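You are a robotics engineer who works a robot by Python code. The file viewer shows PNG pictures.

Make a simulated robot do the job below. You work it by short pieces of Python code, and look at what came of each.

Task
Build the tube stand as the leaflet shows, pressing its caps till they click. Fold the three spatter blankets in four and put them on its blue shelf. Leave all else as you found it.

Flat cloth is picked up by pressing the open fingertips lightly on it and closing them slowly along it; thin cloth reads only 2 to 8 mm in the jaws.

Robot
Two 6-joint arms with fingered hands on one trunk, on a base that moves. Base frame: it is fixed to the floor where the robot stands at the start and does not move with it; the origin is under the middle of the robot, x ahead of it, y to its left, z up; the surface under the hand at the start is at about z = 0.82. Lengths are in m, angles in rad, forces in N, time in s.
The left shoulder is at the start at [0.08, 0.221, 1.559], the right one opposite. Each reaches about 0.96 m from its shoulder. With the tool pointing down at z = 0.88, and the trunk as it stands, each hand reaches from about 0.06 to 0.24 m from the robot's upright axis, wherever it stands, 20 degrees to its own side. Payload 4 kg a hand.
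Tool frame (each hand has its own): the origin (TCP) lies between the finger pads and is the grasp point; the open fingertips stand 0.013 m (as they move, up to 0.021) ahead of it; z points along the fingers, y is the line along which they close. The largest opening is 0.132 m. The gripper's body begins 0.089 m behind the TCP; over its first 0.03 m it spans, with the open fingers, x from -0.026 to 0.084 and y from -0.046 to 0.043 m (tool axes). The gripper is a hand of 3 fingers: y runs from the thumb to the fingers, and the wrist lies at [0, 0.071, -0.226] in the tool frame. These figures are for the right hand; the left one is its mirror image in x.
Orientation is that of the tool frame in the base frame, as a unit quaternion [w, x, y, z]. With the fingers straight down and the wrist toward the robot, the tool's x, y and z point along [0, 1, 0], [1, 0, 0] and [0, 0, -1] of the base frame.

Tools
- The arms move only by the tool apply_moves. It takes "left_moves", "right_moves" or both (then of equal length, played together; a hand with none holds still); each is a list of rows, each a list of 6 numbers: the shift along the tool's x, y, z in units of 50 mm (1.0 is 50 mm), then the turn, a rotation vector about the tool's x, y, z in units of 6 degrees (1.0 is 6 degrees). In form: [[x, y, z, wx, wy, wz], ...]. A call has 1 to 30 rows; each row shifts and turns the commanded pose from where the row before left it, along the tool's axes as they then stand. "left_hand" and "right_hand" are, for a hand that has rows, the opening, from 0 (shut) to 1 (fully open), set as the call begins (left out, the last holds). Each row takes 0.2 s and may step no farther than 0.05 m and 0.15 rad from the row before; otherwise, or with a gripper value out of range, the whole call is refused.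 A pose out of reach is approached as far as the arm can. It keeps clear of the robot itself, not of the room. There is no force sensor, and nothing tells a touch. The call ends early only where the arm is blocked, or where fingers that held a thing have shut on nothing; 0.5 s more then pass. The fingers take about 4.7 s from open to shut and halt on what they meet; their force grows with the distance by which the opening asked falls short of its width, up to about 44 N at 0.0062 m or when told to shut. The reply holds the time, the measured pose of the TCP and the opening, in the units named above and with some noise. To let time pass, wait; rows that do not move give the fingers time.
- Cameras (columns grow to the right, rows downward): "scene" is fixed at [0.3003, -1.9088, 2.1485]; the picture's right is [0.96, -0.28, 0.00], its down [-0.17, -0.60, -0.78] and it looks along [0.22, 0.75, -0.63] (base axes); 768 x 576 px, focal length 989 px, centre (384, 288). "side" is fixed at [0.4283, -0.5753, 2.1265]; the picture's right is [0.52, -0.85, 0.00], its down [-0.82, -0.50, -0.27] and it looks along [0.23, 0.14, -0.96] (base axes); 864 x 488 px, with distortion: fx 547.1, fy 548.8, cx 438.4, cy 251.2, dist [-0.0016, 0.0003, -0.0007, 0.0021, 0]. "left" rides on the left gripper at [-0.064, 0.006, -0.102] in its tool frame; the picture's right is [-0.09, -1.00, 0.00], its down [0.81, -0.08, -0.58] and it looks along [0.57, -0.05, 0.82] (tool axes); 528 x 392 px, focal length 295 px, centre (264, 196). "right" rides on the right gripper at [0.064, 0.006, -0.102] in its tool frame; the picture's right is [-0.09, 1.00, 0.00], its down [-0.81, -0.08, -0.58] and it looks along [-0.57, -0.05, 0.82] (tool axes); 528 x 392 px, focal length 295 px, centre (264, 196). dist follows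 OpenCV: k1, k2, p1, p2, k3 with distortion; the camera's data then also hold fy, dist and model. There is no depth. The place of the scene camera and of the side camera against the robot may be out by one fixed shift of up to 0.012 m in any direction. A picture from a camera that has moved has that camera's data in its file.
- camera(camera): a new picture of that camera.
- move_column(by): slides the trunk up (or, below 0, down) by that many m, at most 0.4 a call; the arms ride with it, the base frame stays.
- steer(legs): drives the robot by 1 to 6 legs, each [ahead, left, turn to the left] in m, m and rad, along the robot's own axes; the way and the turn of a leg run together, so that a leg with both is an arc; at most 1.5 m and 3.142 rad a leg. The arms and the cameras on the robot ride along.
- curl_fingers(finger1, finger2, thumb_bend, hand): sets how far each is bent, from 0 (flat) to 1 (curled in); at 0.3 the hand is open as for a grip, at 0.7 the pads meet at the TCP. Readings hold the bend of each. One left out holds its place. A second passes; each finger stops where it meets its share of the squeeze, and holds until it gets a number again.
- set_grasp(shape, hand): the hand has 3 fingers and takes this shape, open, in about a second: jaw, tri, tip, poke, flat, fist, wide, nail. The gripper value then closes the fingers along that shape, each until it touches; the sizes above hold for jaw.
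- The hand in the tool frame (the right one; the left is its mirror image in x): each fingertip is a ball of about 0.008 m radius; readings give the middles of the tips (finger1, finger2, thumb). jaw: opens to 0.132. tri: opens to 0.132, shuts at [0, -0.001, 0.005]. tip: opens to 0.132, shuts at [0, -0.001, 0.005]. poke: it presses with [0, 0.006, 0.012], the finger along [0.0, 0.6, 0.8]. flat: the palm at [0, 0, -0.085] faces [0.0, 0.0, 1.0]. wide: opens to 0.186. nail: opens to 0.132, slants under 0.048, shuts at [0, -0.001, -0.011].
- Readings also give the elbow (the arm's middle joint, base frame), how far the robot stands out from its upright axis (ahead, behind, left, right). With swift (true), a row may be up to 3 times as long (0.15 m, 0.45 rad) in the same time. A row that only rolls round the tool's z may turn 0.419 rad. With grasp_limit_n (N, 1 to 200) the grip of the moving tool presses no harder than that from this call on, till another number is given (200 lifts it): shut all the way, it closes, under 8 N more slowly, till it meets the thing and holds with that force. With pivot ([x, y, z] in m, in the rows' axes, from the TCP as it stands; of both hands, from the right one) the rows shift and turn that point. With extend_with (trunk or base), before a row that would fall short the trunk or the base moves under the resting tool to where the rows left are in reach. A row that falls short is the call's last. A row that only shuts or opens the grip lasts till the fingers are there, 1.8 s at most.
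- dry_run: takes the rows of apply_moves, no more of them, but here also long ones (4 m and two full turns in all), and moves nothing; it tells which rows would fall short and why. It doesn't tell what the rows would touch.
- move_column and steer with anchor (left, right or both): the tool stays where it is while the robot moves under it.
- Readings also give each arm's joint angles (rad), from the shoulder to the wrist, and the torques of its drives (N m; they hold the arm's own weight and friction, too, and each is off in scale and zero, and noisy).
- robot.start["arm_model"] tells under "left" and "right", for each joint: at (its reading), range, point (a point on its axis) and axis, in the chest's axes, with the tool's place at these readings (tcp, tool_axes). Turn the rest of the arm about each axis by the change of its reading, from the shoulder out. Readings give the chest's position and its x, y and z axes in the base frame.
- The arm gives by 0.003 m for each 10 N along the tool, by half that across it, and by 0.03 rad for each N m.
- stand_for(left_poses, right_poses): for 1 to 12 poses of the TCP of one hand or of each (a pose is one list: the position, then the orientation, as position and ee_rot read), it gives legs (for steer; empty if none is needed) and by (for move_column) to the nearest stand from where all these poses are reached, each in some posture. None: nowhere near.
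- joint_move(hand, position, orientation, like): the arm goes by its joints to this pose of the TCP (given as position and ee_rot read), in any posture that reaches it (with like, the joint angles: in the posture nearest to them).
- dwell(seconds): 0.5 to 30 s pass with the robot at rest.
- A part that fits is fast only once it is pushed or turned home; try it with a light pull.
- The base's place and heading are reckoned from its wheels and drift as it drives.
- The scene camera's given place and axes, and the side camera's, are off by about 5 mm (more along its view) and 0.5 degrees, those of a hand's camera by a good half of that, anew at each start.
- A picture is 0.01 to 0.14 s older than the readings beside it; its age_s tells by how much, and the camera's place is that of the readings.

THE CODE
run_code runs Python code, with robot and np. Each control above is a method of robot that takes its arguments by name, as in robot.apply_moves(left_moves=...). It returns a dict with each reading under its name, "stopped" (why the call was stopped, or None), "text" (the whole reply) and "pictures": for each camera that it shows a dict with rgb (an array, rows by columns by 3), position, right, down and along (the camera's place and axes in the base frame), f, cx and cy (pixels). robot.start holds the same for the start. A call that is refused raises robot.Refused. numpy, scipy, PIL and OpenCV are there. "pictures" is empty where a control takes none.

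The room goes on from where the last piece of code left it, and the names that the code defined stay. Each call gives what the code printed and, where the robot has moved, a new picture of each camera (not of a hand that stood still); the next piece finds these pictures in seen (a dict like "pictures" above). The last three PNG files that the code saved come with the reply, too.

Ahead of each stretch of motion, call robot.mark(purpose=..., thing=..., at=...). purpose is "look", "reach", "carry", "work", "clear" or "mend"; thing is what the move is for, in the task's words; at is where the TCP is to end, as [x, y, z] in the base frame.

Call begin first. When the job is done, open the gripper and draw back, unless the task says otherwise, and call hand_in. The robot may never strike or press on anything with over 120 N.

Request:
begin()

```text
The code runs in /workdir/runs/start0.
time_s: 0.0
left_position: [0.6004, 0.2209, 0.9426]
left_ee_rot: [-0.001, 0.707, 0.707, -0.001]
left_gripper_width: 0.132
left_shape: jaw
left_bend: [0.3, 0.3, 0.3]
left_fingertips: [[-0.0123, 0.0738, 0.0056], [0.0119, 0.0739, 0.0054], [0.0004, -0.0749, 0.0043]]
left_joint angles: [0.0, 0.677, 0.0, 0.646, 0.0, -2.019, 0.0]
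left_joint torques: [1.65, 14.72, -0.43, 3.84, 0.1, -0.42, -0.06]
left_elbow: [0.345, 0.221, 1.291]
right_position: [0.6005, -0.221, 0.9424]
right_ee_rot: [-0.001, 0.707, 0.707, -0.001]
right_gripper_width: 0.132
right_shape: jaw
right_bend: [0.3, 0.3, 0.3]
right_fingertips: [[0.0116, 0.0745, 0.005], [-0.0124, 0.0745, 0.0053], [-0.0007, -0.0753, 0.0044]]
right_joint angles: [0.0, 0.679, 0.0, 0.642, 0.0, -2.018, 0.0]
right_joint torques: [0.46, 24.82, 0.46, 6.37, 0.14, -0.54, -0.22]
right_elbow: [0.345, -0.221, 1.291]
trunk travel left (down, up): [-0.812, 0.028]
robot x, y, heading: [0.0012, 0.0002, 0.001]
stands out: [0.73, 0.29, 0.29, 0.29]
chest position: [0.0056, 0.0, 1.5592]
chest axes: [[1.0, 0.0, -0.0036], [0.0, 1.0, 0.0], [0.0036, 0.0, 1.0]]
at 0 s; pictures: scene, right, left, side
```

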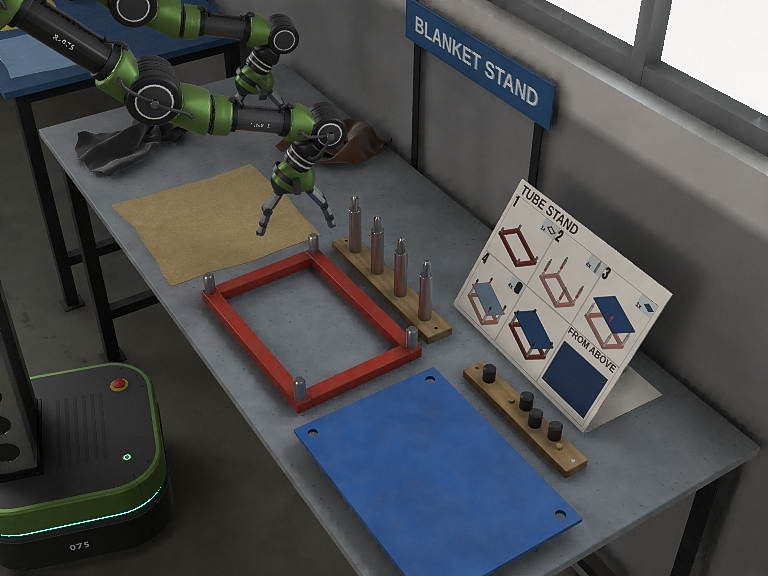

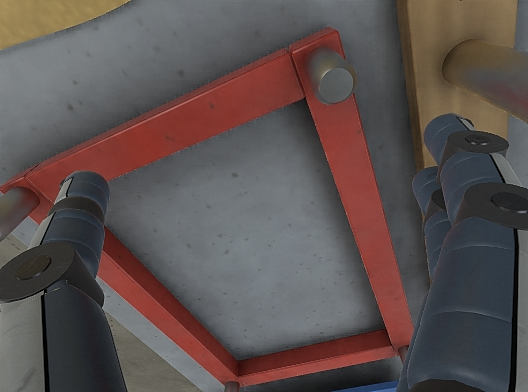

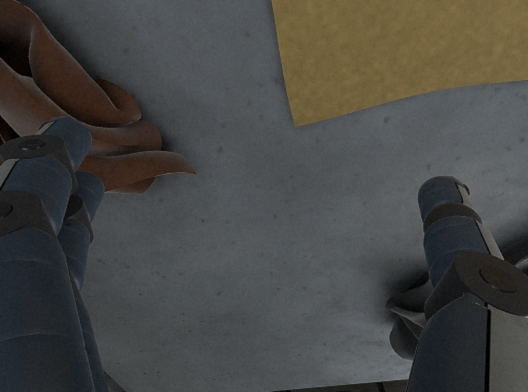

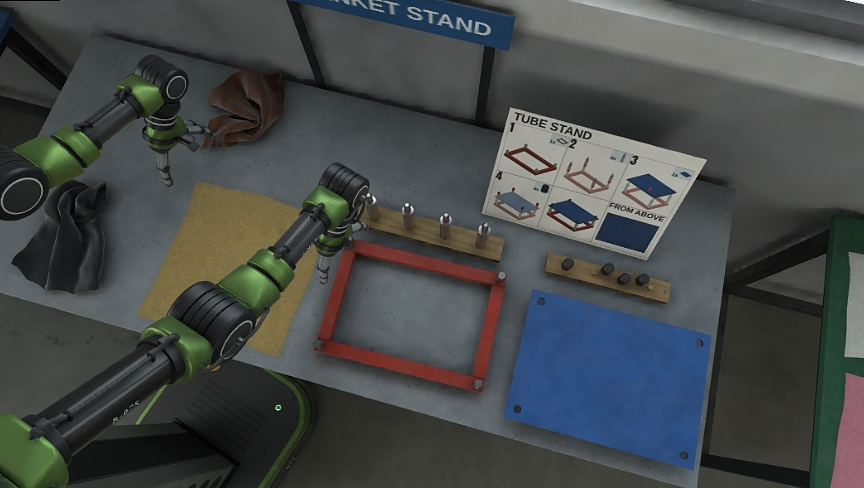

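```python
import numpy as np, cv2, json
from PIL import Image
print(robot.start.keys())
print({k:(v if k not in ('pictures',) else None) for k,v in robot.start.items() if k!='text'})
P=robot.start['pictures']
for k,v in P.items(): print(k,{a:b for a,b in v.items() if a!='rgb'})
def crop(pic,box,s,name):
    im=Image.fromarray(pic['rgb'] if isinstance(pic,dict) else pic).crop(box)
    im=im.resize((int(im.width*s),int(im.height*s)),Image.LANCZOS); im.save(name)
crop(P['scene'],(440,170,690,440),4,'a.png')
crop(P['side'],(470,95,720,270),5,'b.png')
crop(P['scene'],(180,170,600,500),3,'c.png')
```

```text
dict_keys(['stopped', 'text', 'time_s', 'left_position', 'left_ee_rot', 'left_gripper_width', 'left_shape', 'left_bend', 'left_fingertips', 'left_joint angles', 'left_joint torques', 'left_elbow', 'right_position', 'right_ee_rot', 'right_gripper_width', 'right_shape', 'right_bend', 'right_fingertips', 'right_joint angles', 'right_joint torques', 'right_elbow', 'trunk travel left (down, up)', 'robot x, y, heading', 'stands out', 'chest position', 'chest axes', 'pictures', 'arm_model'])
{'stopped': None, 'time_s': 0.0, 'left_position': [0.6004, 0.2209, 0.9426], 'left_ee_rot': [-0.001, 0.707, 0.707, -0.001], 'left_gripper_width': 0.132, 'left_shape': 'jaw', 'left_bend': [0.3, 0.3, 0.3], 'left_fingertips': [[-0.0123, 0.0738, 0.0056], [0.0119, 0.0739, 0.0054], [0.0004, -0.0749, 0.0043]], 'left_joint angles': [0.0, 0.677, 0.0, 0.646, 0.0, -2.019, 0.0], 'left_joint torques': [1.65, 14.72, -0.43, 3.84, 0.1, -0.42, -0.06], 'left_elbow': [0.345, 0.221, 1.291], 'right_position': [0.6005, -0.221, 0.9424], 'right_ee_rot': [-0.001, 0.707, 0.707, -0.001], 'right_gripper_width': 0.132, 'right_shape': 'jaw', 'right_bend': [0.3, 0.3, 0.3], 'right_fingertips': [[0.0116, 0.0745, 0.005], [-0.0124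, 0.0745, 0.0053], [-0.0007, -0.0753, 0.0044]], 'right_joint angles': [0.0, 0.679, 0.0, 0.642, 0.0, -2.018, 0.0], 'right_joint torques': [0.46, 24.82, 0.46, 6.37, 0.14, -0.54, -0.22], 'right_elbow': [0.345, -0.221, 1.291], 'trunk travel left (down, up)': [-0.812, 0.028], 'robot x, y, heading': [0.0012, 0.0002, 0.001], 'stands out': [0.73, 0.29, 0.29, 0.29], 'chest position': [0.0056, 0.0, 1.5592], 'chest axes': [[1.0, 0.0, -0.0036], [0.0, 1.0, 0.0], [0.0036, 0.0, 1.0]], 'pictures': None, 'arm_model': {'left': {'at': [0.00017, 0.67806, 0.0, 0.64577, 0.0, -2.01917, 0.0], 'range': [[-1.8675, 1.8675], [-1.15192, 2.16421], [0.0, 0.0], [0.03491, 2.56563], [-2.86234, 2.86234], [-2.00713, 2.00713], [-3.00197, 3.00197]], 'point': [[0.074, 0.2208, 0.104], [0.0744, 0.2208, 0.0004], [0.1453, 0.2209, -0.087], [0.3401, 0.2209, -0.2669], [0.4372, 0.2209, -0.3301], [0.6629, 0.221, -0.3862], [0.6182, 0.221, -0.4401]], 'axis': [[-0.0036, 0.0, 1.0], [0.0002, -1.0, 0.0], [0.0, 0.0, 0.0], [0.0002, -1.0, 0.0], [-0.9705, -0.0002, 0.2411], [0.0002, -1.0, 0.0], [0.638, 0.0002, 0.77]], 'slides': [False, False, False, False, False, False, False], 'tcp': [0.5936, 0.2209, -0.6122], 'tool_axes': [[-0.0002, 1.0, 0.0], [1.0, 0.0002, 0.0062], [0.0062, 0.0, -1.0]]}, 'right': {'at': [0.00017, 0.67946, 0.0, 0.64246, -0.00017, -2.0176, 0.00017], 'range': [[-1.8675, 1.8675], [-1.15192, 2.16421], [0.0, 0.0], [0.03491, 2.56563], [-2.86234, 2.86234], [-2.00713, 2.00713], [-3.00197, 3.00197]], 'point': [[0.074, -0.2208, 0.104], [0.0744, -0.2208, 0.0004], [0.1454, -0.2208, -0.0868], [0.3405, -0.2209, -0.2665], [0.4375, -0.2209, -0.3299], [0.6631, -0.2209, -0.3863], [0.6184, -0.2209, -0.4402]], 'axis': [[0.0036, 0.0, -1.0], [-0.0002, -1.0, 0.0], [0.0, 0.0, 0.0], [-0.0002, -1.0, 0.0], [0.9701, -0.0002, -0.2428], [-0.0002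, -1.0, 0.0001], [-0.6382, 0.0, -0.7699]], 'slides': [False, False, False, False, False, False, False], 'tcp': [0.5937, -0.221, -0.6124], 'tool_axes': [[0.0003, 1.0, -0.0003], [1.0, -0.0003, 0.006], [0.006, -0.0003, -1.0]]}}}
scene {'position': array([ 0.3003, -1.9088,  2.1485]), 'right': array([ 0.9604, -0.2785,  0.    ]), 'down': array([-0.1742, -0.6009, -0.7801]), 'along': array([ 0.2173,  0.7493, -0.6256]), 'f': 989.1, 'cx': 384.0, 'cy': 288.0, 'age_s': 0.124}
right {'position': array([ 0.606 , -0.1576,  1.0439]), 'right': array([ 9.957e-01, -9.300e-02, -9.000e-04]), 'down': array([-0.0755, -0.8137,  0.5763]), 'along': array([-0.0545, -0.5737, -0.8173]), 'f': 295.3, 'cx': 264.0, 'cy': 196.0, 'age_s': 0.117}
left {'position': array([0.6067, 0.1568, 1.0442]), 'right': array([-9.957e-01, -9.260e-02,  9.000e-04]), 'down': array([-0.0754,  0.8152,  0.5742]), 'along': array([-0.0538,  0.5716, -0.8187]), 'f': 295.3, 'cx': 264.0, 'cy': 196.0, 'age_s': 0.115}
side {'position': array([ 0.4283, -0.5753,  2.1265]), 'right': array([ 0.5229, -0.8524,  0.    ]), 'down': array([-0.8203, -0.5032, -0.2718]), 'along': array([ 0.2317,  0.1421, -0.9623]), 'f': 547.1, 'cx': 438.4, 'cy': 251.2, 'fy': 548.8, 'dist': array([-0.0016,  0.0003, -0.0007,  0.0021,  0.    ]), 'model': 'radial', 'age_s': 0.109}
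at 0 s; pictures: a.png, b.png, c.png
```

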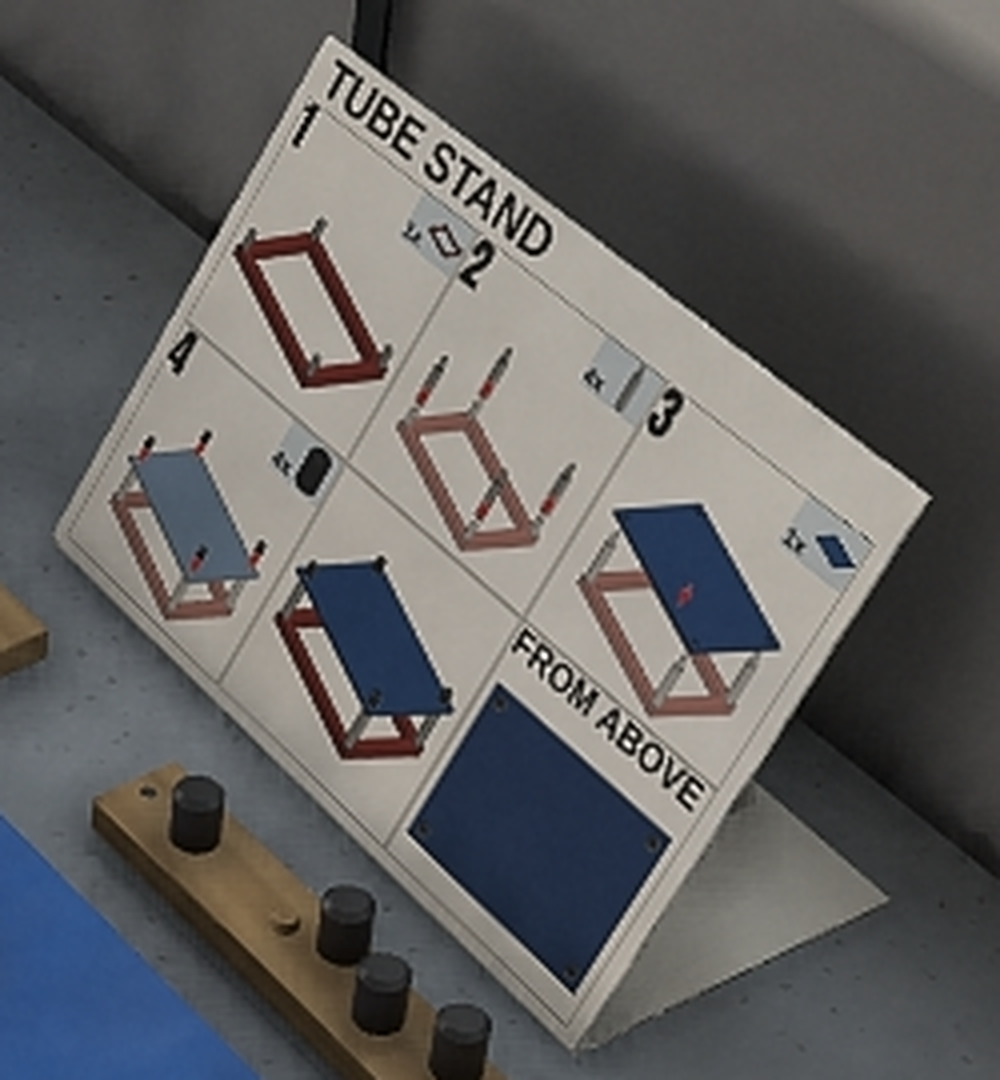

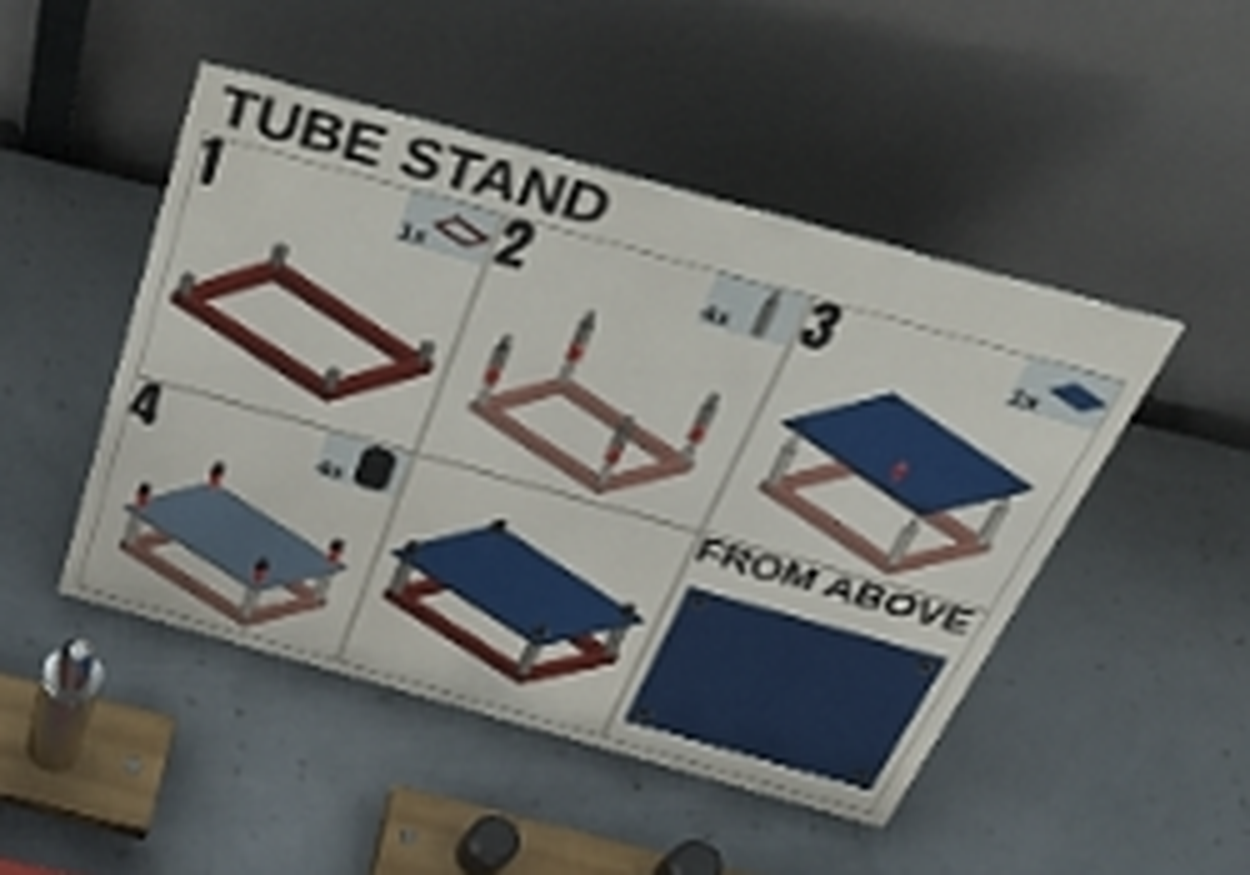

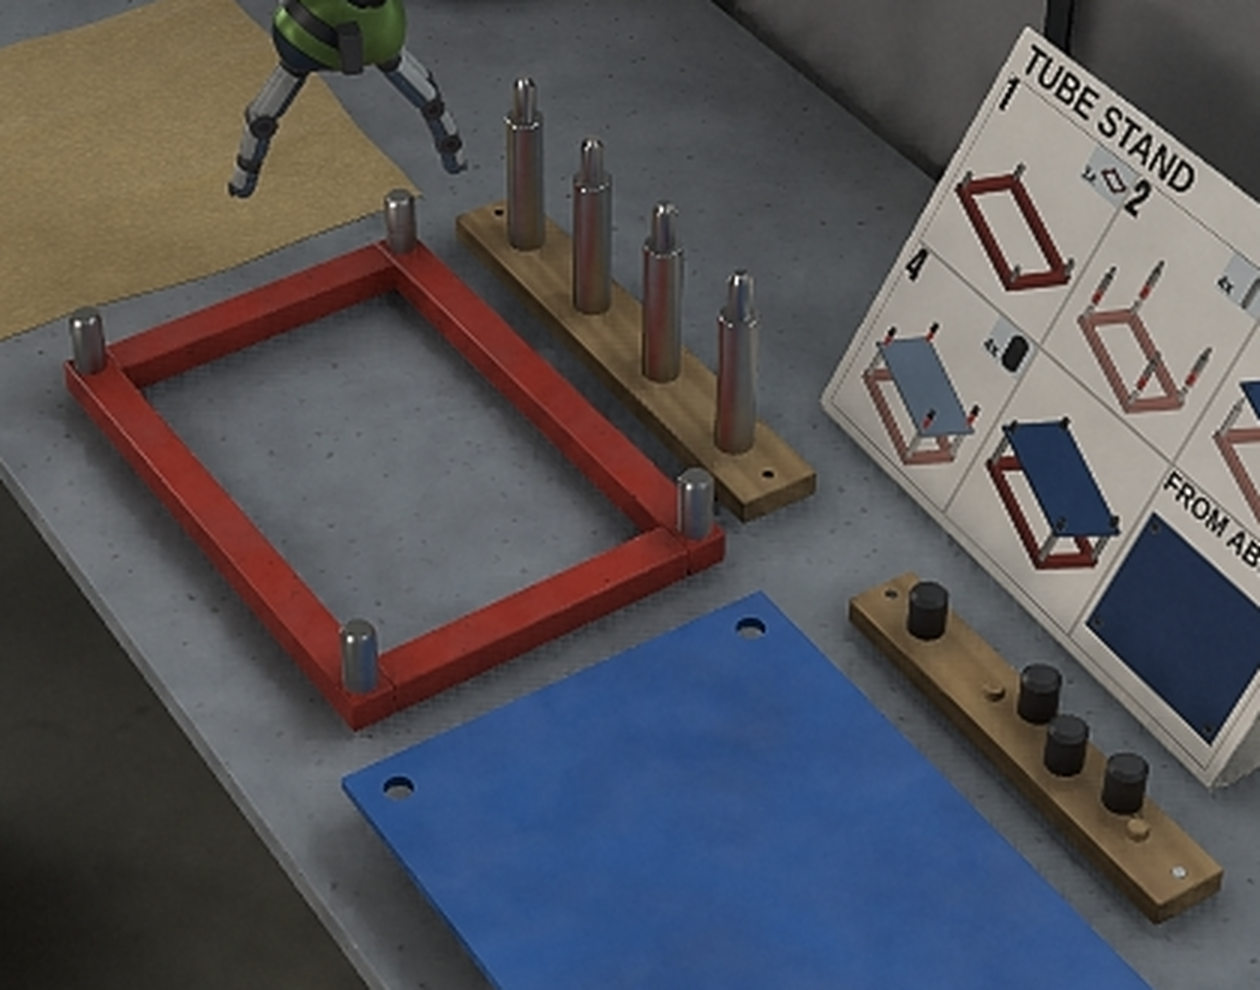

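```python
def getpic(cam):
    r=robot.camera(camera=cam); return r['pictures'][cam]
def avgpic(cam,n=6):
    ps=[getpic(cam) for i in range(n)]
    p=dict(ps[-1]); p['rgb']=np.clip(np.mean([q['rgb'].astype(float) for q in ps],0)+.5,0,255).astype(np.uint8); return p
S0=avgpic('scene'); D0=avgpic('side')
def crop(pic,box,s,name,gain=1.0,grid=0,gamma=1.0):
    a=pic['rgb'] if isinstance(pic,dict) else pic
    a=np.clip(255*(a/255.*gain)**gamma,0,255).astype(np.uint8)
    im=Image.fromarray(a).crop(box)
    im=im.resize((int(im.width*s),int(im.height*s)),Image.BICUBIC)
    if grid:
        b=np.array(im)
        for x in range((box[0]//grid+1)*grid,box[2],grid):
            X=int((x-box[0]+.5)*s); cv2.line(b,(X,0),(X,8),(255,255,0),1); cv2.putText(b,str(x),(X-12,20),0,.38,(255,255,0),1)
            for y in range((box[1]//grid+1)*grid,box[3],grid):
                Y=int((y-box[1]+.5)*s); cv2.circle(b,(X,Y),1,(0,255,255),-1)
        for y in range((box[1]//grid+1)*grid,box[3],grid):
            Y=int((y-box[1]+.5)*s); cv2.line(b,(0,Y),(8,Y),(255,255,0),1); cv2.putText(b,str(y),(10,Y+4),0,.38,(255,255,0),1)
        im=Image.fromarray(b)
    im.save(name); return im
crop(S0,(30,60,410,300),3.5,'a.png',gamma=.7,grid=20)
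crop(D0,(0,30,380,380),3.2,'b.png',gamma=.7,grid=20)
crop(D0,(300,170,740,488),3,'c.png',gamma=.8,grid=20)
```

```text
at 0 s; pictures: a.png, b.png, c.png
```

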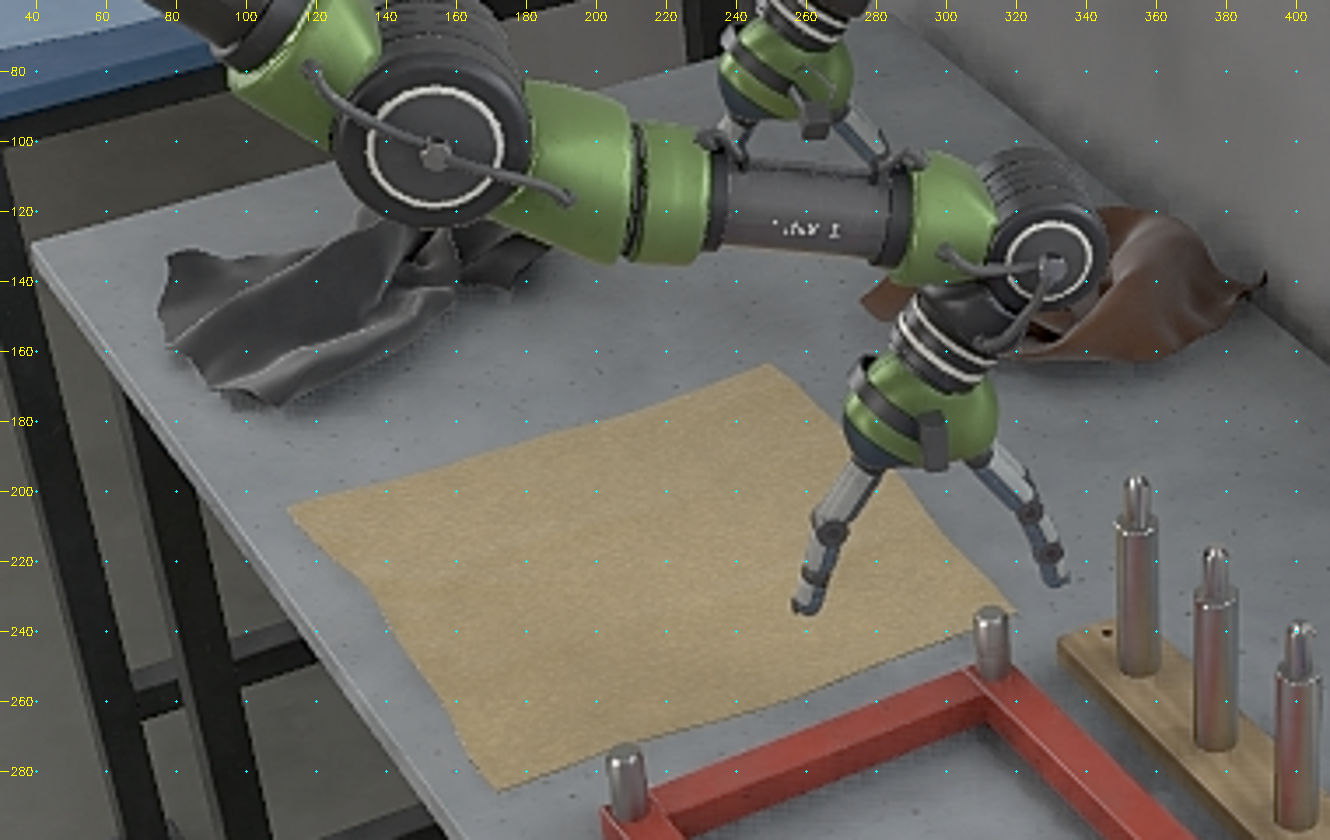

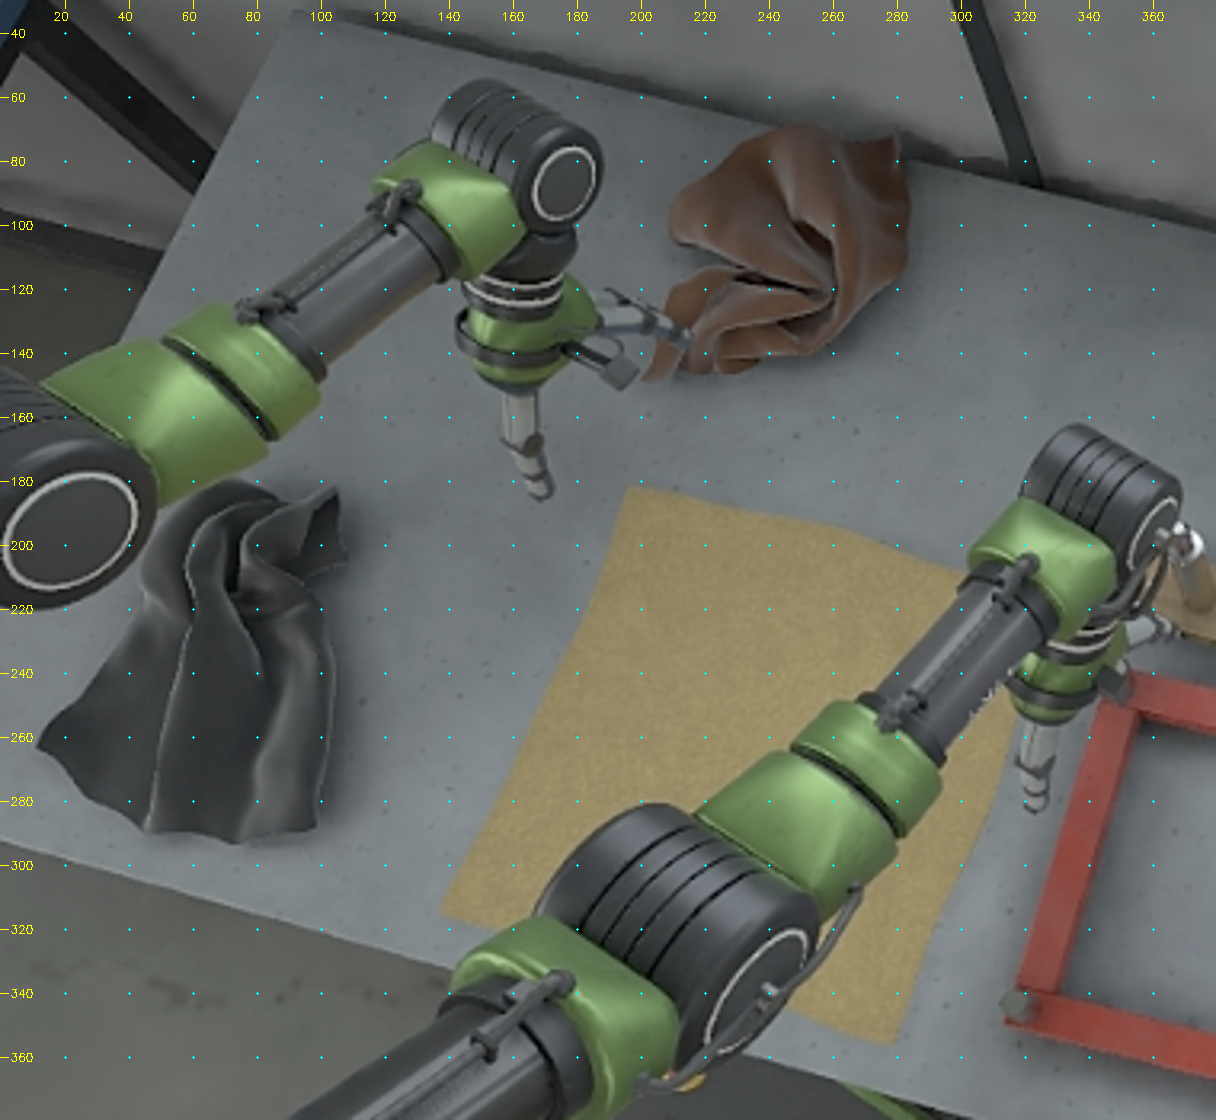

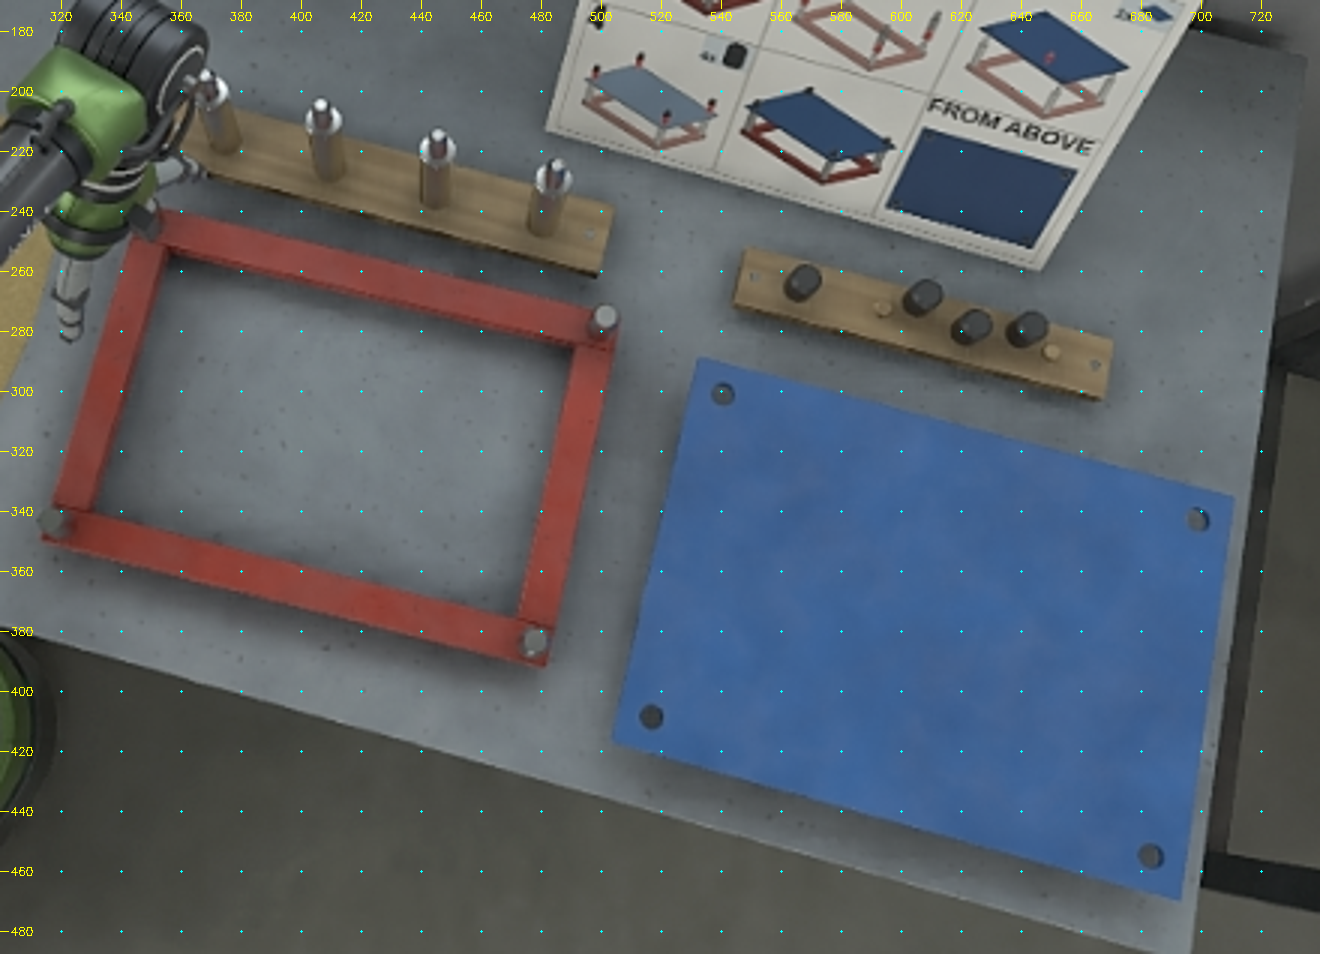

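```python
from scipy.spatial.transform import Rotation as Rot
from scipy.optimize import least_squares
np.set_printoptions(precision=4,suppress=True,linewidth=160)
def camR(p): 
    M=np.array([p['right'],p['down'],p['along']]).T
    U,_,Vt=np.linalg.svd(M); return U@Vt
def ray(p,u,v):
    fx=p['f']; fy=p.get('fy',fx)
    if 'dist' in p:
        K=np.array([[fx,0,p['cx']],[0,fy,p['cy']],[0,0,1]])
        x,y=cv2.undistortPoints(np.array([[[u,v]]],float),K,np.array(p['dist']))[0,0]
    else: x,y=(u-p['cx'])/fx,(v-p['cy'])/fy
    d=camR(p)@np.array([x,y,1.]); return np.array(p['position'],float),d/np.linalg.norm(d)
def proj(p,X):
    X=np.atleast_2d(np.array(X,float)); c=(X-p['position'])@camR(p)
    x,y=c[:,0]/c[:,2],c[:,1]/c[:,2]
    if 'dist' in p:
        k1,k2,p1,p2,k3=p['dist']; r2=x*x+y*y; k=1+k1*r2+k2*r2*r2+k3*r2**3
        x,y=x*k+2*p1*x*y+p2*(r2+2*x*x), y*k+p1*(r2+2*y*y)+2*p2*x*y
    o=np.stack([p['cx']+p['f']*x,p['cy']+p.get('fy',p['f'])*y],1)
    return o if len(o)>1 else o[0]
def onz(p,u,v,z):
    o,d=ray(p,u,v); return o+d*(z-o[2])/d[2]
def tri(obs):
    A=np.zeros((3,3)); b=np.zeros(3); rs=[ray(*o) for o in obs]
    for o,d in rs:
        M=np.eye(3)-np.outer(d,d); A+=M; b+=M@o
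    X=np.linalg.solve(A,b)
    return X,np.array([np.linalg.norm(np.cross(X-o,d)) for o,d in rs])
sd=lambda X,Y:(D0,300+X/3,170+Y/3)
sc=lambda X,Y:(S0,180+X/3,170+Y/3)
pairs={'pinNL':((52,521),(85,315)),'pinNR':((535,641),(357,627)),'pinFR':((605,317),(695,476)),
't1':((207,75),(525,82)),'t2':((321,104),(591,143)),'t3':((438,136),(664,206)),'t4':((556,165),(740,274)),
'c1':((806,278),(929,594)),'c2':((926,293),(1040,676)),'c3':((975,322),(1067,728)),'c4':((1032,325),(1128,767)),
'hFL':((722,393),(750,627)),'hNL':((651,716),(398,787)),'sFL':((698,357),(763,591)),'sNL':((612,741),(343,777)),
'frNR':((546,665),(355,708)),'frNL':((42,540),(66,363)),'scr1':((590,234),(768,474)),'scr2':((754,276),(891,594)),'scr3':((1095,365),(1179,872)),
'peg1':((883,308),(993,688)),'peg2':((1052,352),(1138,826)),'leafL':((546,130),(822,403)),'leafR':((1040,269),(1213,787))}
for k,(a,b) in pairs.items(): print(k,*tri([sd(*a),sc(*b)]))
print('hFR',tri([sd(1198,519),(S0,560.5,514.5)]))
print('sFR',tri([sd(1235,496),(S0,582,518)]))
print('yFL',tri([(D0,628/3.2,30+486/3.2),(S0,30+770/3.5,60+364/3.5)]))
print('yNL',tri([(D0,441/3.2,30+912/3.2),(S0,30+288/3.5,60+508/3.5)]))
print('yNR',tri([(D0,893/3.2,30+1044/3.2),(S0,30+498/3.5,60+792/3.5)]))
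print('yFR',onz(S0,30+1018/3.5,60+611/3.5,.82))
print('table',onz(S0,39.5,129,.82),onz(S0,760,450,.82),onz(D0,92,33,.82),onz(D0,735,188,.82),onz(D0,697,487,.82),onz(D0,0,292,.82))
print('leaftop',tri([(D0,470+201/5,95+62/5),(S0,440+329/4,170+35/4)]),tri([(D0,470+1186/5,95+325/5),(S0,440+933/4,170+497/4)]))
def ortho(p,x0,x1,y0,y1,z,res=0.001,R=None):
    # picture: right = -y, up = +x
    ys=np.arange(y1,y0,-res); xs=np.arange(x1,x0,-res)
    Y,X=np.meshgrid(ys,xs); Pw=np.stack([X.ravel(),Y.ravel(),np.full(X.size,z)],1)
    uv=proj(p,Pw)-.5
    return cv2.remap(p['rgb'],uv[:,0].reshape(X.shape).astype(np.float32),uv[:,1].reshape(X.shape).astype(np.float32),cv2.INTER_CUBIC)
def orthog(p,x0,x1,y0,y1,z,res=0.001,step=.1,gamma=.75):
    a=ortho(p,x0,x1,y0,y1,z,res); a=(255*(a/255.)**gamma).astype(np.uint8).copy()
    for x in np.arange(np.ceil(x0/step)*step,x1,step):
        r=int((x1-x)/res); cv2.putText(a,'%.2f'%x,(2,r+4),0,.4,(255,255,0),1)
        for y in np.arange(np.ceil(y0/step)*step,y1,step):
            c=int((y1-y)/res); cv2.circle(a,(c,r),2,(0,255,255),-1)
    for y in np.arange(np.ceil(y0/step)*step,y1,step):
        cv2.putText(a,'%.2f'%y,(int((y1-y)/res)-16,12),0,.4,(255,255,0),1)
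    return a
Image.fromarray(orthog(D0,-0.0,1.35,-1.25,.75,.82,.0015)).save('a.png')
Image.fromarray(orthog(S0,-0.0,1.35,-1.25,.75,.82,.0015)).save('b.png')
```

```text
pinNL [ 0.4001 -0.2765  0.9031] [0.0007 0.0007]
pinNR [ 0.5132 -0.6247  0.9011] [0.0006 0.0006]
pinFR [ 0.7499 -0.5487  0.9004] [0.0001 0.0001]
t1 [ 0.7308 -0.2077  0.9886] [0.0011 0.0011]
t2 [ 0.7556 -0.2919  0.9877] [0.0015 0.0015]
t3 [ 0.7802 -0.3789  0.9894] [0.0002 0.0002]
t4 [ 0.806  -0.4638  0.9891] [0.0005 0.0005]
c1 [ 0.8664 -0.6672  0.8741] [0.0003 0.0003]
c2 [ 0.9051 -0.7532  0.8738] [0.0001 0.0001]
c3 [ 0.9047 -0.7965  0.8721] [0.0003 0.0003]
c4 [ 0.9263 -0.8356  0.8719] [0.0001 0.0001]
hFL [ 0.7535 -0.6554  0.8651] [0.0006 0.0006]
hNL [ 0.5138 -0.7262  0.8656] [0.0009 0.0009]
sFL [ 0.7705 -0.6259  0.8639] [0.0008 0.0008]
sNL [ 0.4839 -0.7104  0.8666] [0.0003 0.0003]
frNR [ 0.5056 -0.6426  0.8516] [0.0008 0.0008]
frNL [ 0.3832 -0.2671  0.8576] [0.0007 0.0007]
scr1 [ 0.8167 -0.503   0.848 ] [0.0004 0.0004]
scr2 [ 0.8559 -0.6329  0.8457] [0.0004 0.0004]
scr3 [ 0.9335 -0.8977  0.8455] [0.0002 0.0002]
peg1 [ 0.8851 -0.7329  0.8497] [0.0004 0.0004]
peg2 [ 0.923  -0.8629  0.851 ] [0.0001 0.0001]
leafL [ 0.8814 -0.426   0.8327] [0.0007 0.0007]
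leafR [ 0.989  -0.8296  0.8297] [0.0004 0.0004]
hFR (array([ 0.8581, -1.0108,  0.8634]), array([0.0005, 0.0005]))
sFR (array([ 0.8883, -1.0274,  0.8642]), array([0.0007, 0.0007]))
yFL (array([0.5719, 0.238 , 0.8344]), array([0.0002, 0.0002]))
yNL (array([0.2276, 0.1445, 0.8348]), array([0.0023, 0.0023]))
yNR (array([ 0.3269, -0.1989,  0.8303]), array([0.0013, 0.0013]))
yFR [ 0.6768 -0.0884  0.82  ]
table [0.0633 0.5953 0.82  ] [ 1.277  -0.9478  0.82  ] [0.7737 0.7783 0.82  ] [ 1.2819 -0.9412  0.82  ] [ 0.5806 -1.1515  0.82  ] [0.0939 0.477  0.82  ]
leaftop (array([ 1.0266, -0.3869,  1.0914]), array([0.0002, 0.0002])) (array([ 1.1351, -0.7928,  1.0884]), array([0.0007, 0.0007]))
at 0 s; pictures: a.png, b.png
```

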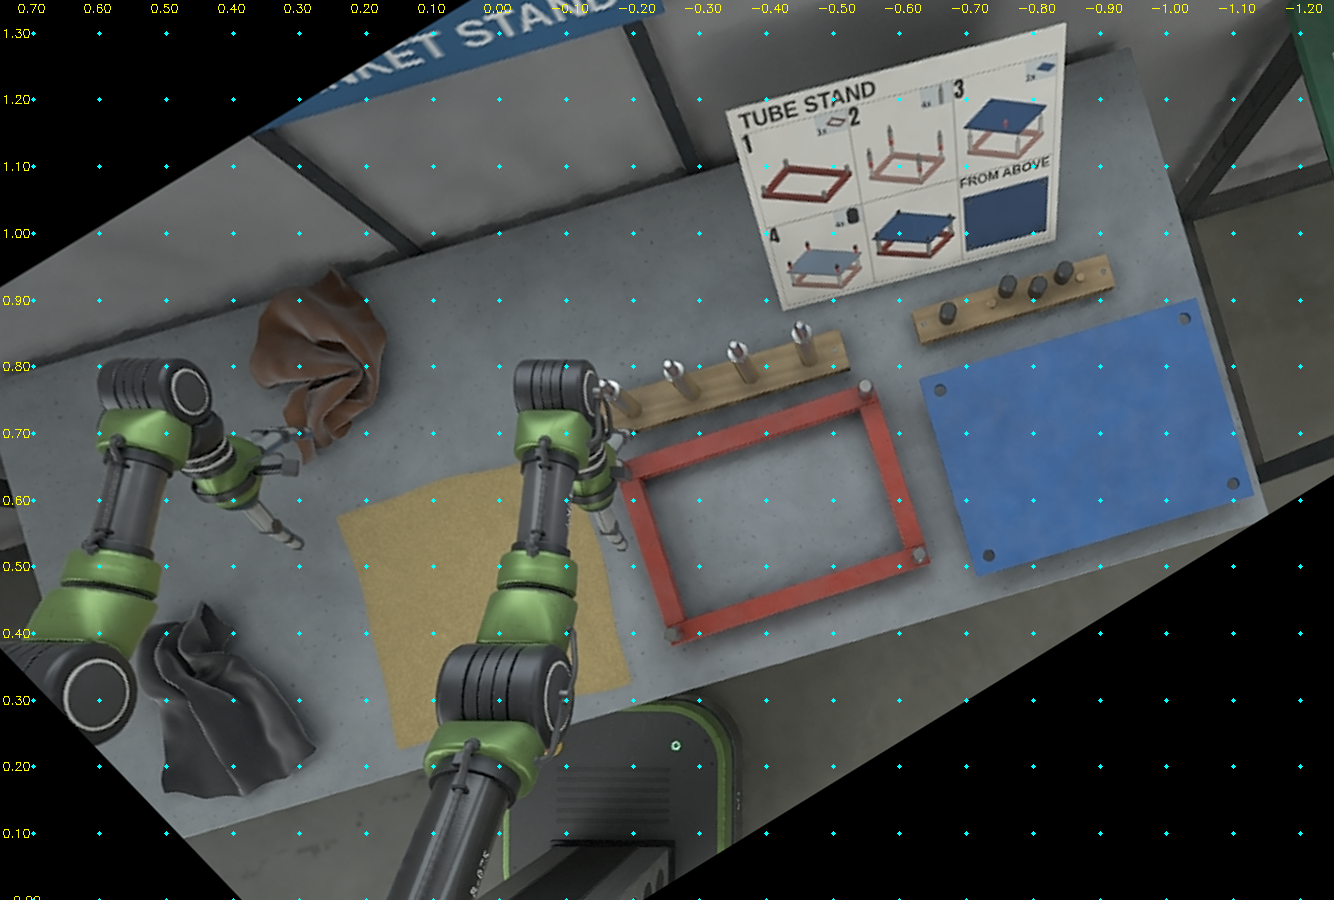

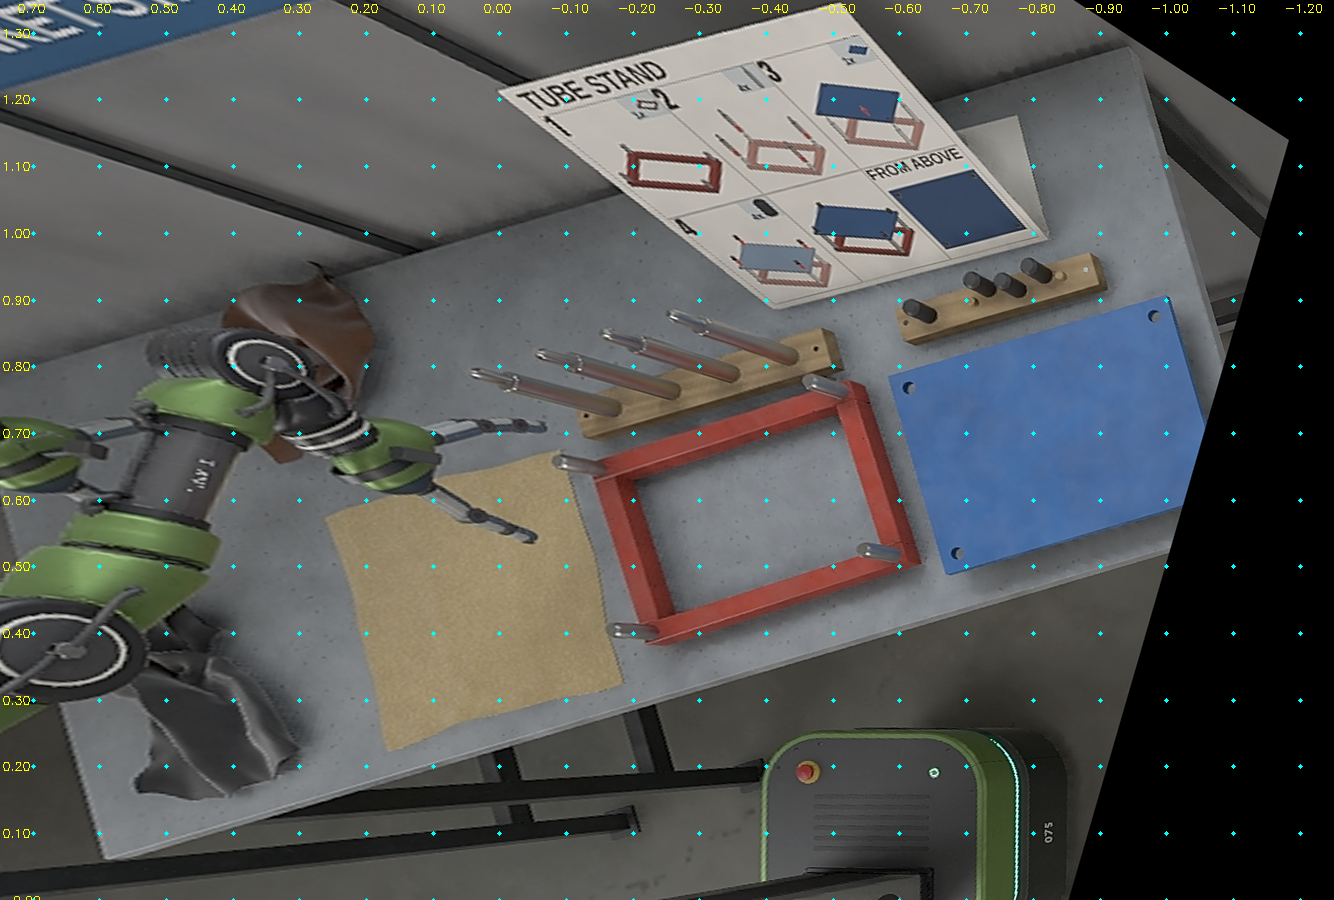

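```python
AM=robot.start['arm_model']
JI=[0,1,3,4,5,6]
def rod(a,t):
    K=np.array([[0,-a[2],a[1]],[a[2],0,-a[0]],[-a[1],a[0],0]]); return np.eye(3)+np.sin(t)*K+(1-np.cos(t))*K@K
MOD={}
for h in ('left','right'):
    m=AM[h]; ax=np.array(m['axis'])[JI]; ax/=np.linalg.norm(ax,axis=1)[:,None]
    T=np.array(m['tool_axes']).T; U,_,Vt=np.linalg.svd(T)
    MOD[h]=dict(q0=np.array(m['at'])[JI],ax=ax,pt=np.array(m['point'])[JI],tcp=np.array(m['tcp']),R=U@Vt,rng=np.array(m['range'])[JI])
def fk(h,q,full=False):
    m=MOD[h]; R=np.eye(3); t=np.zeros(3); pts=[];axs=[]
    for i in range(6):
        pts.append(R@m['pt'][i]+t); axs.append(R@m['ax'][i])
        Ri=rod(m['ax'][i],q[i]-m['q0'][i]); ti=m['pt'][i]-Ri@m['pt'][i]
        t=R@ti+t; R=R@Ri
    p=R@m['tcp']+t; Rt=R@m['R']
    return (p,Rt,np.array(pts),np.array(axs)) if full else (p,Rt)
def jac(h,q):
    p,R,pts,axs=fk(h,q,True); return np.vstack([np.cross(axs,p-pts).T,axs.T])
def ik(h,p,R,q0,it=60):
    m=MOD[h]; q=np.array(q0,float); lo,hi=m['rng'].T
    for k in range(it):
        pp,RR,pts,axs=fk(h,q,True)
        e=np.r_[p-pp,.3*Rot.from_matrix(R@RR.T).as_rotvec()]
        if np.linalg.norm(e)<2e-4: break
        J=np.vstack([np.cross(axs,pp-pts).T,.3*axs.T])
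        dq=J.T@np.linalg.solve(J@J.T+2e-4*np.eye(6),e)
        dq*=min(1,.4/np.abs(dq).max()); q=np.clip(q+dq,lo-.012,hi+.012)
    return q,np.linalg.norm(e)
def margin(h,q):
    lo,hi=MOD[h]['rng'].T; return np.minimum(q-lo,hi-q).min()
TH=np.radians(16.3); Rz=lambda a: Rot.from_euler('z',a).as_matrix()
RT=Rz(TH)
toT=lambda p: np.array(p)@RT
toB=lambda p: np.array(p)@RT.T
def Rdown(yaw,tilt=0):
    # tool y points at angle yaw (deg) from +x; tilt>0 leans the fingers' pointing direction toward tool y
    R=Rz(np.radians(yaw))@np.array([[0,1,0],[1,0,0],[0,0,-1.]]).T
    return R@rod([1,0,0],-np.radians(tilt))
for k,(a,b) in pairs.items(): print(k,toT(tri([sd(*a),sc(*b)])[0]))
print(toT([[0.0633,0.5953,.82],[1.28,-.944,.82],[.7737,.7783,.82],[.5806,-1.1515,.82],[.8883,-1.0274,.86]]))
def reach(h,pT,R,stand,q0):
    # stand = (n,u,heading rel. table,chest z)
    Rc=Rz(stand[2]); return ik(h,Rc.T@(np.array(pT)-[stand[0]+.0056,stand[1],stand[3]]),Rc.T@R,q0)
def scan(h,pT,stand,sgn):
    q=MOD[h]['q0'].copy(); out=''
    for yaw in range(0,181,15):
        q,e=reach(h,pT,Rdown(sgn*yaw),stand,q)
        out+=' %3d'%(100*margin(h,q)) if e<1e-3 else '   .'
    return out
for cz in (1.56,1.45,1.35):
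  st=(0.0,-0.75,0,cz); print('chest',cz)
  for nm,p in dict(t1=(.642,-.407,.95),t1up=(.642,-.407,1.06),t4=(.642,-.674,.95),NL=(.305,-.38,1.0),NR=(.315,-.745,1.0),FL=(.553,-.373,1.),FR=(.563,-.74,1.),c1=(.641,-.886,.855),c4=(.651,-1.064,.855)).items():
    print('%5s'%nm,'L+',scan('left',p,st,1),'| R-',scan('right',p,st,-1))
```

```text
pinNL [ 0.3064 -0.3777  0.9031]
pinNR [ 0.3173 -0.7436  0.9011]
pinFR [ 0.5658 -0.7371  0.9004]
t1 [ 0.6431 -0.4045  0.9886]
t2 [ 0.6433 -0.4922  0.9877]
t3 [ 0.6426 -0.5826  0.9894]
t4 [ 0.6434 -0.6714  0.9891]
c1 [ 0.6443 -0.8836  0.8741]
c2 [ 0.6573 -0.9769  0.8738]
c3 [ 0.6447 -1.0184  0.8721]
c4 [ 0.6545 -1.062   0.8719]
hFL [ 0.5393 -0.8405  0.8651]
hNL [ 0.2894 -0.8412  0.8656]
sFL [ 0.5638 -0.817   0.8639]
sNL [ 0.2651 -0.8176  0.8666]
frNR [ 0.3049 -0.7587  0.8516]
frNL [ 0.2929 -0.3639  0.8576]
scr1 [ 0.6427 -0.712   0.848 ]
scr2 [ 0.6438 -0.8477  0.8457]
scr3 [ 0.6441 -1.1237  0.8455]
peg1 [ 0.6438 -0.9519  0.8497]
peg2 [ 0.6437 -1.0873  0.851 ]
leafL [ 0.7264 -0.6562  0.8327]
leafR [ 0.7164 -1.0738  0.8297]
[[ 0.2278  0.5536  0.82  ]
 [ 0.9636 -1.2653  0.82  ]
 [ 0.961   0.5299  0.82  ]
 [ 0.2341 -1.2682  0.82  ]
 [ 0.5642 -1.2354  0.86  ]]
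chest 1.56
   t1 L+    .   .   .   .   .  17   .   .   .   .   .   .   . | R-    .   .   .   .   .   .   .   .   .   .   .   .   .
 t1up L+    .   .   .   .   .   0  12  25  39  52  65  40  11 | R-    .   .   .   .   .   .   .   .   .   .   .   .   .
   t4 L+    .   .   .   .   .   .   .   .   .   .   .   .  23 | R-    .   .   .   .   .   .   .   .   .   .   .  23  62
   NL L+    .   .   .   .   .   .   .   .   6  23  41  40  37 | R-    .   .   .   .   .   .   .   .   9  44  58  56  55
   NR L+    .   .   .   9  26  43  50  47  27   .   .   .   . | R-    .   .   .  11  27  44  51  48  24   .   .   .   .
   FL L+    .   .   .   .   .   .   7  21  36  51  66  56  26 | R-    .   .   .   .   .   .   .   .   .   .   .   .   .
   FR L+    .   .  -1   9  22  36  51  66  63  33   0   .   . | R-    .   .   1  12  25  39  54  68  59  29   .   .   .
   c1 L+    .   .   .   .   .   .   .   .   .   .   .   .   . | R-    .   .   .   .   .   .   .   .   .   .   .   .  17
   c4 L+    .   .   .   .   .   .   .   .   .   .   .   .   . | R-    .   .   .   .   .   .   .   .   .   .   .   .   .
chest 1.45
   t1 L+    .   .   .   .   .   0  12  25  39  52  65  40  11 | R-    .   .   .   .   .   .   .   .   .   .   .   .   .
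 t1up L+    .   .   .   .   .   .   .   4  17  30  40  30   6 | R-    .   .   .   .   .   .   .   .   .   .   .   .   .
   t4 L+    .   .   .   0  10  23  37  50  63  46  17   .   . | R-    .   .   .  30  36  47  59  72  53  23   .   .   .
   NL L+    .   .   .   .   .   .   .   .   .   .  13  13   9 | R-   10  20  32  45  57  54  26   .   .   .   .   .   .
   NR L+    .   .   .   .   1  16  24  20  18   .   .   .   . | R-    .   .   .   .   2  18  25  22  16   .   .   .   .
   FL L+    .   .   .   .   .   .   .   0  13  27  40  43  18 | R-    .   .   .   .   .   .   .   .   .   .   .   .   .
   FR L+    .   .   .   .   0  14  27  40  49  24   .   .   . | R-    .   .   .   .   2  16  30  43  46  21   .   .   .
   c1 L+    .   .   .   .   .   .   .   .   .   .   .  37  52 | R-    .   .   .   .   .   .   .   .   .   .   .   .   7
   c4 L+    .   .   .   .   .   .   .   .   .   .   .   .   . | R-    .   .   .   .   .   .   .   .   .   .   .   .   .
chest 1.35
   t1 L+    .   .   .   .   .   .   .   6  19  32  42  31   6 | R-    .   .   .   .   .   .   .   .   .   .   .   .   .
 t1up L+    .   .   .   .   .   .   .   .   1  11  20  23   2 | R-    .   .   .   .   .   .   .   .   .   .   .   .   .
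   t4 L+    .   .   .   .   .   4  17  30  41  37  12   .   . | R-    .   .   .   .   .   .   .   .   .   .   .   9  35
   NL L+    .   .   .   .   .   .   .   .   .   .   .   .   . | R-    .   2  14  26  37  44  20   .   .   .   .   .   .
   NR L+    .   .   .   .   .   .   1   3   1   .   .   .   . | R-    .   .   .   .   .   .   3   5   2   .   .   .   .
   FL L+    .   .   .   .   .   .   .   .   .   7  17  26  12 | R-    .   .   .   .   .   .  32  37   4   .   .   .   .
   FR L+    .   .   .   .   .   .   8  19  28  17   .   .   . | R-    .   .   .   .   .   0  11  21  30  14   .   .   .
   c1 L+    .   .   .   .  35  59  70  75  46  14   .   .   . | R-    .   .   .   .   2  14  28  42  55  56  28   0   .
   c4 L+    .   .   .   .   .   .   .   .   .   .   .   .   . | R-    .   .   .   .   .   2  14  27  41  55  62  34   5
at 0 s; pictures: none, as the robot has not moved
```

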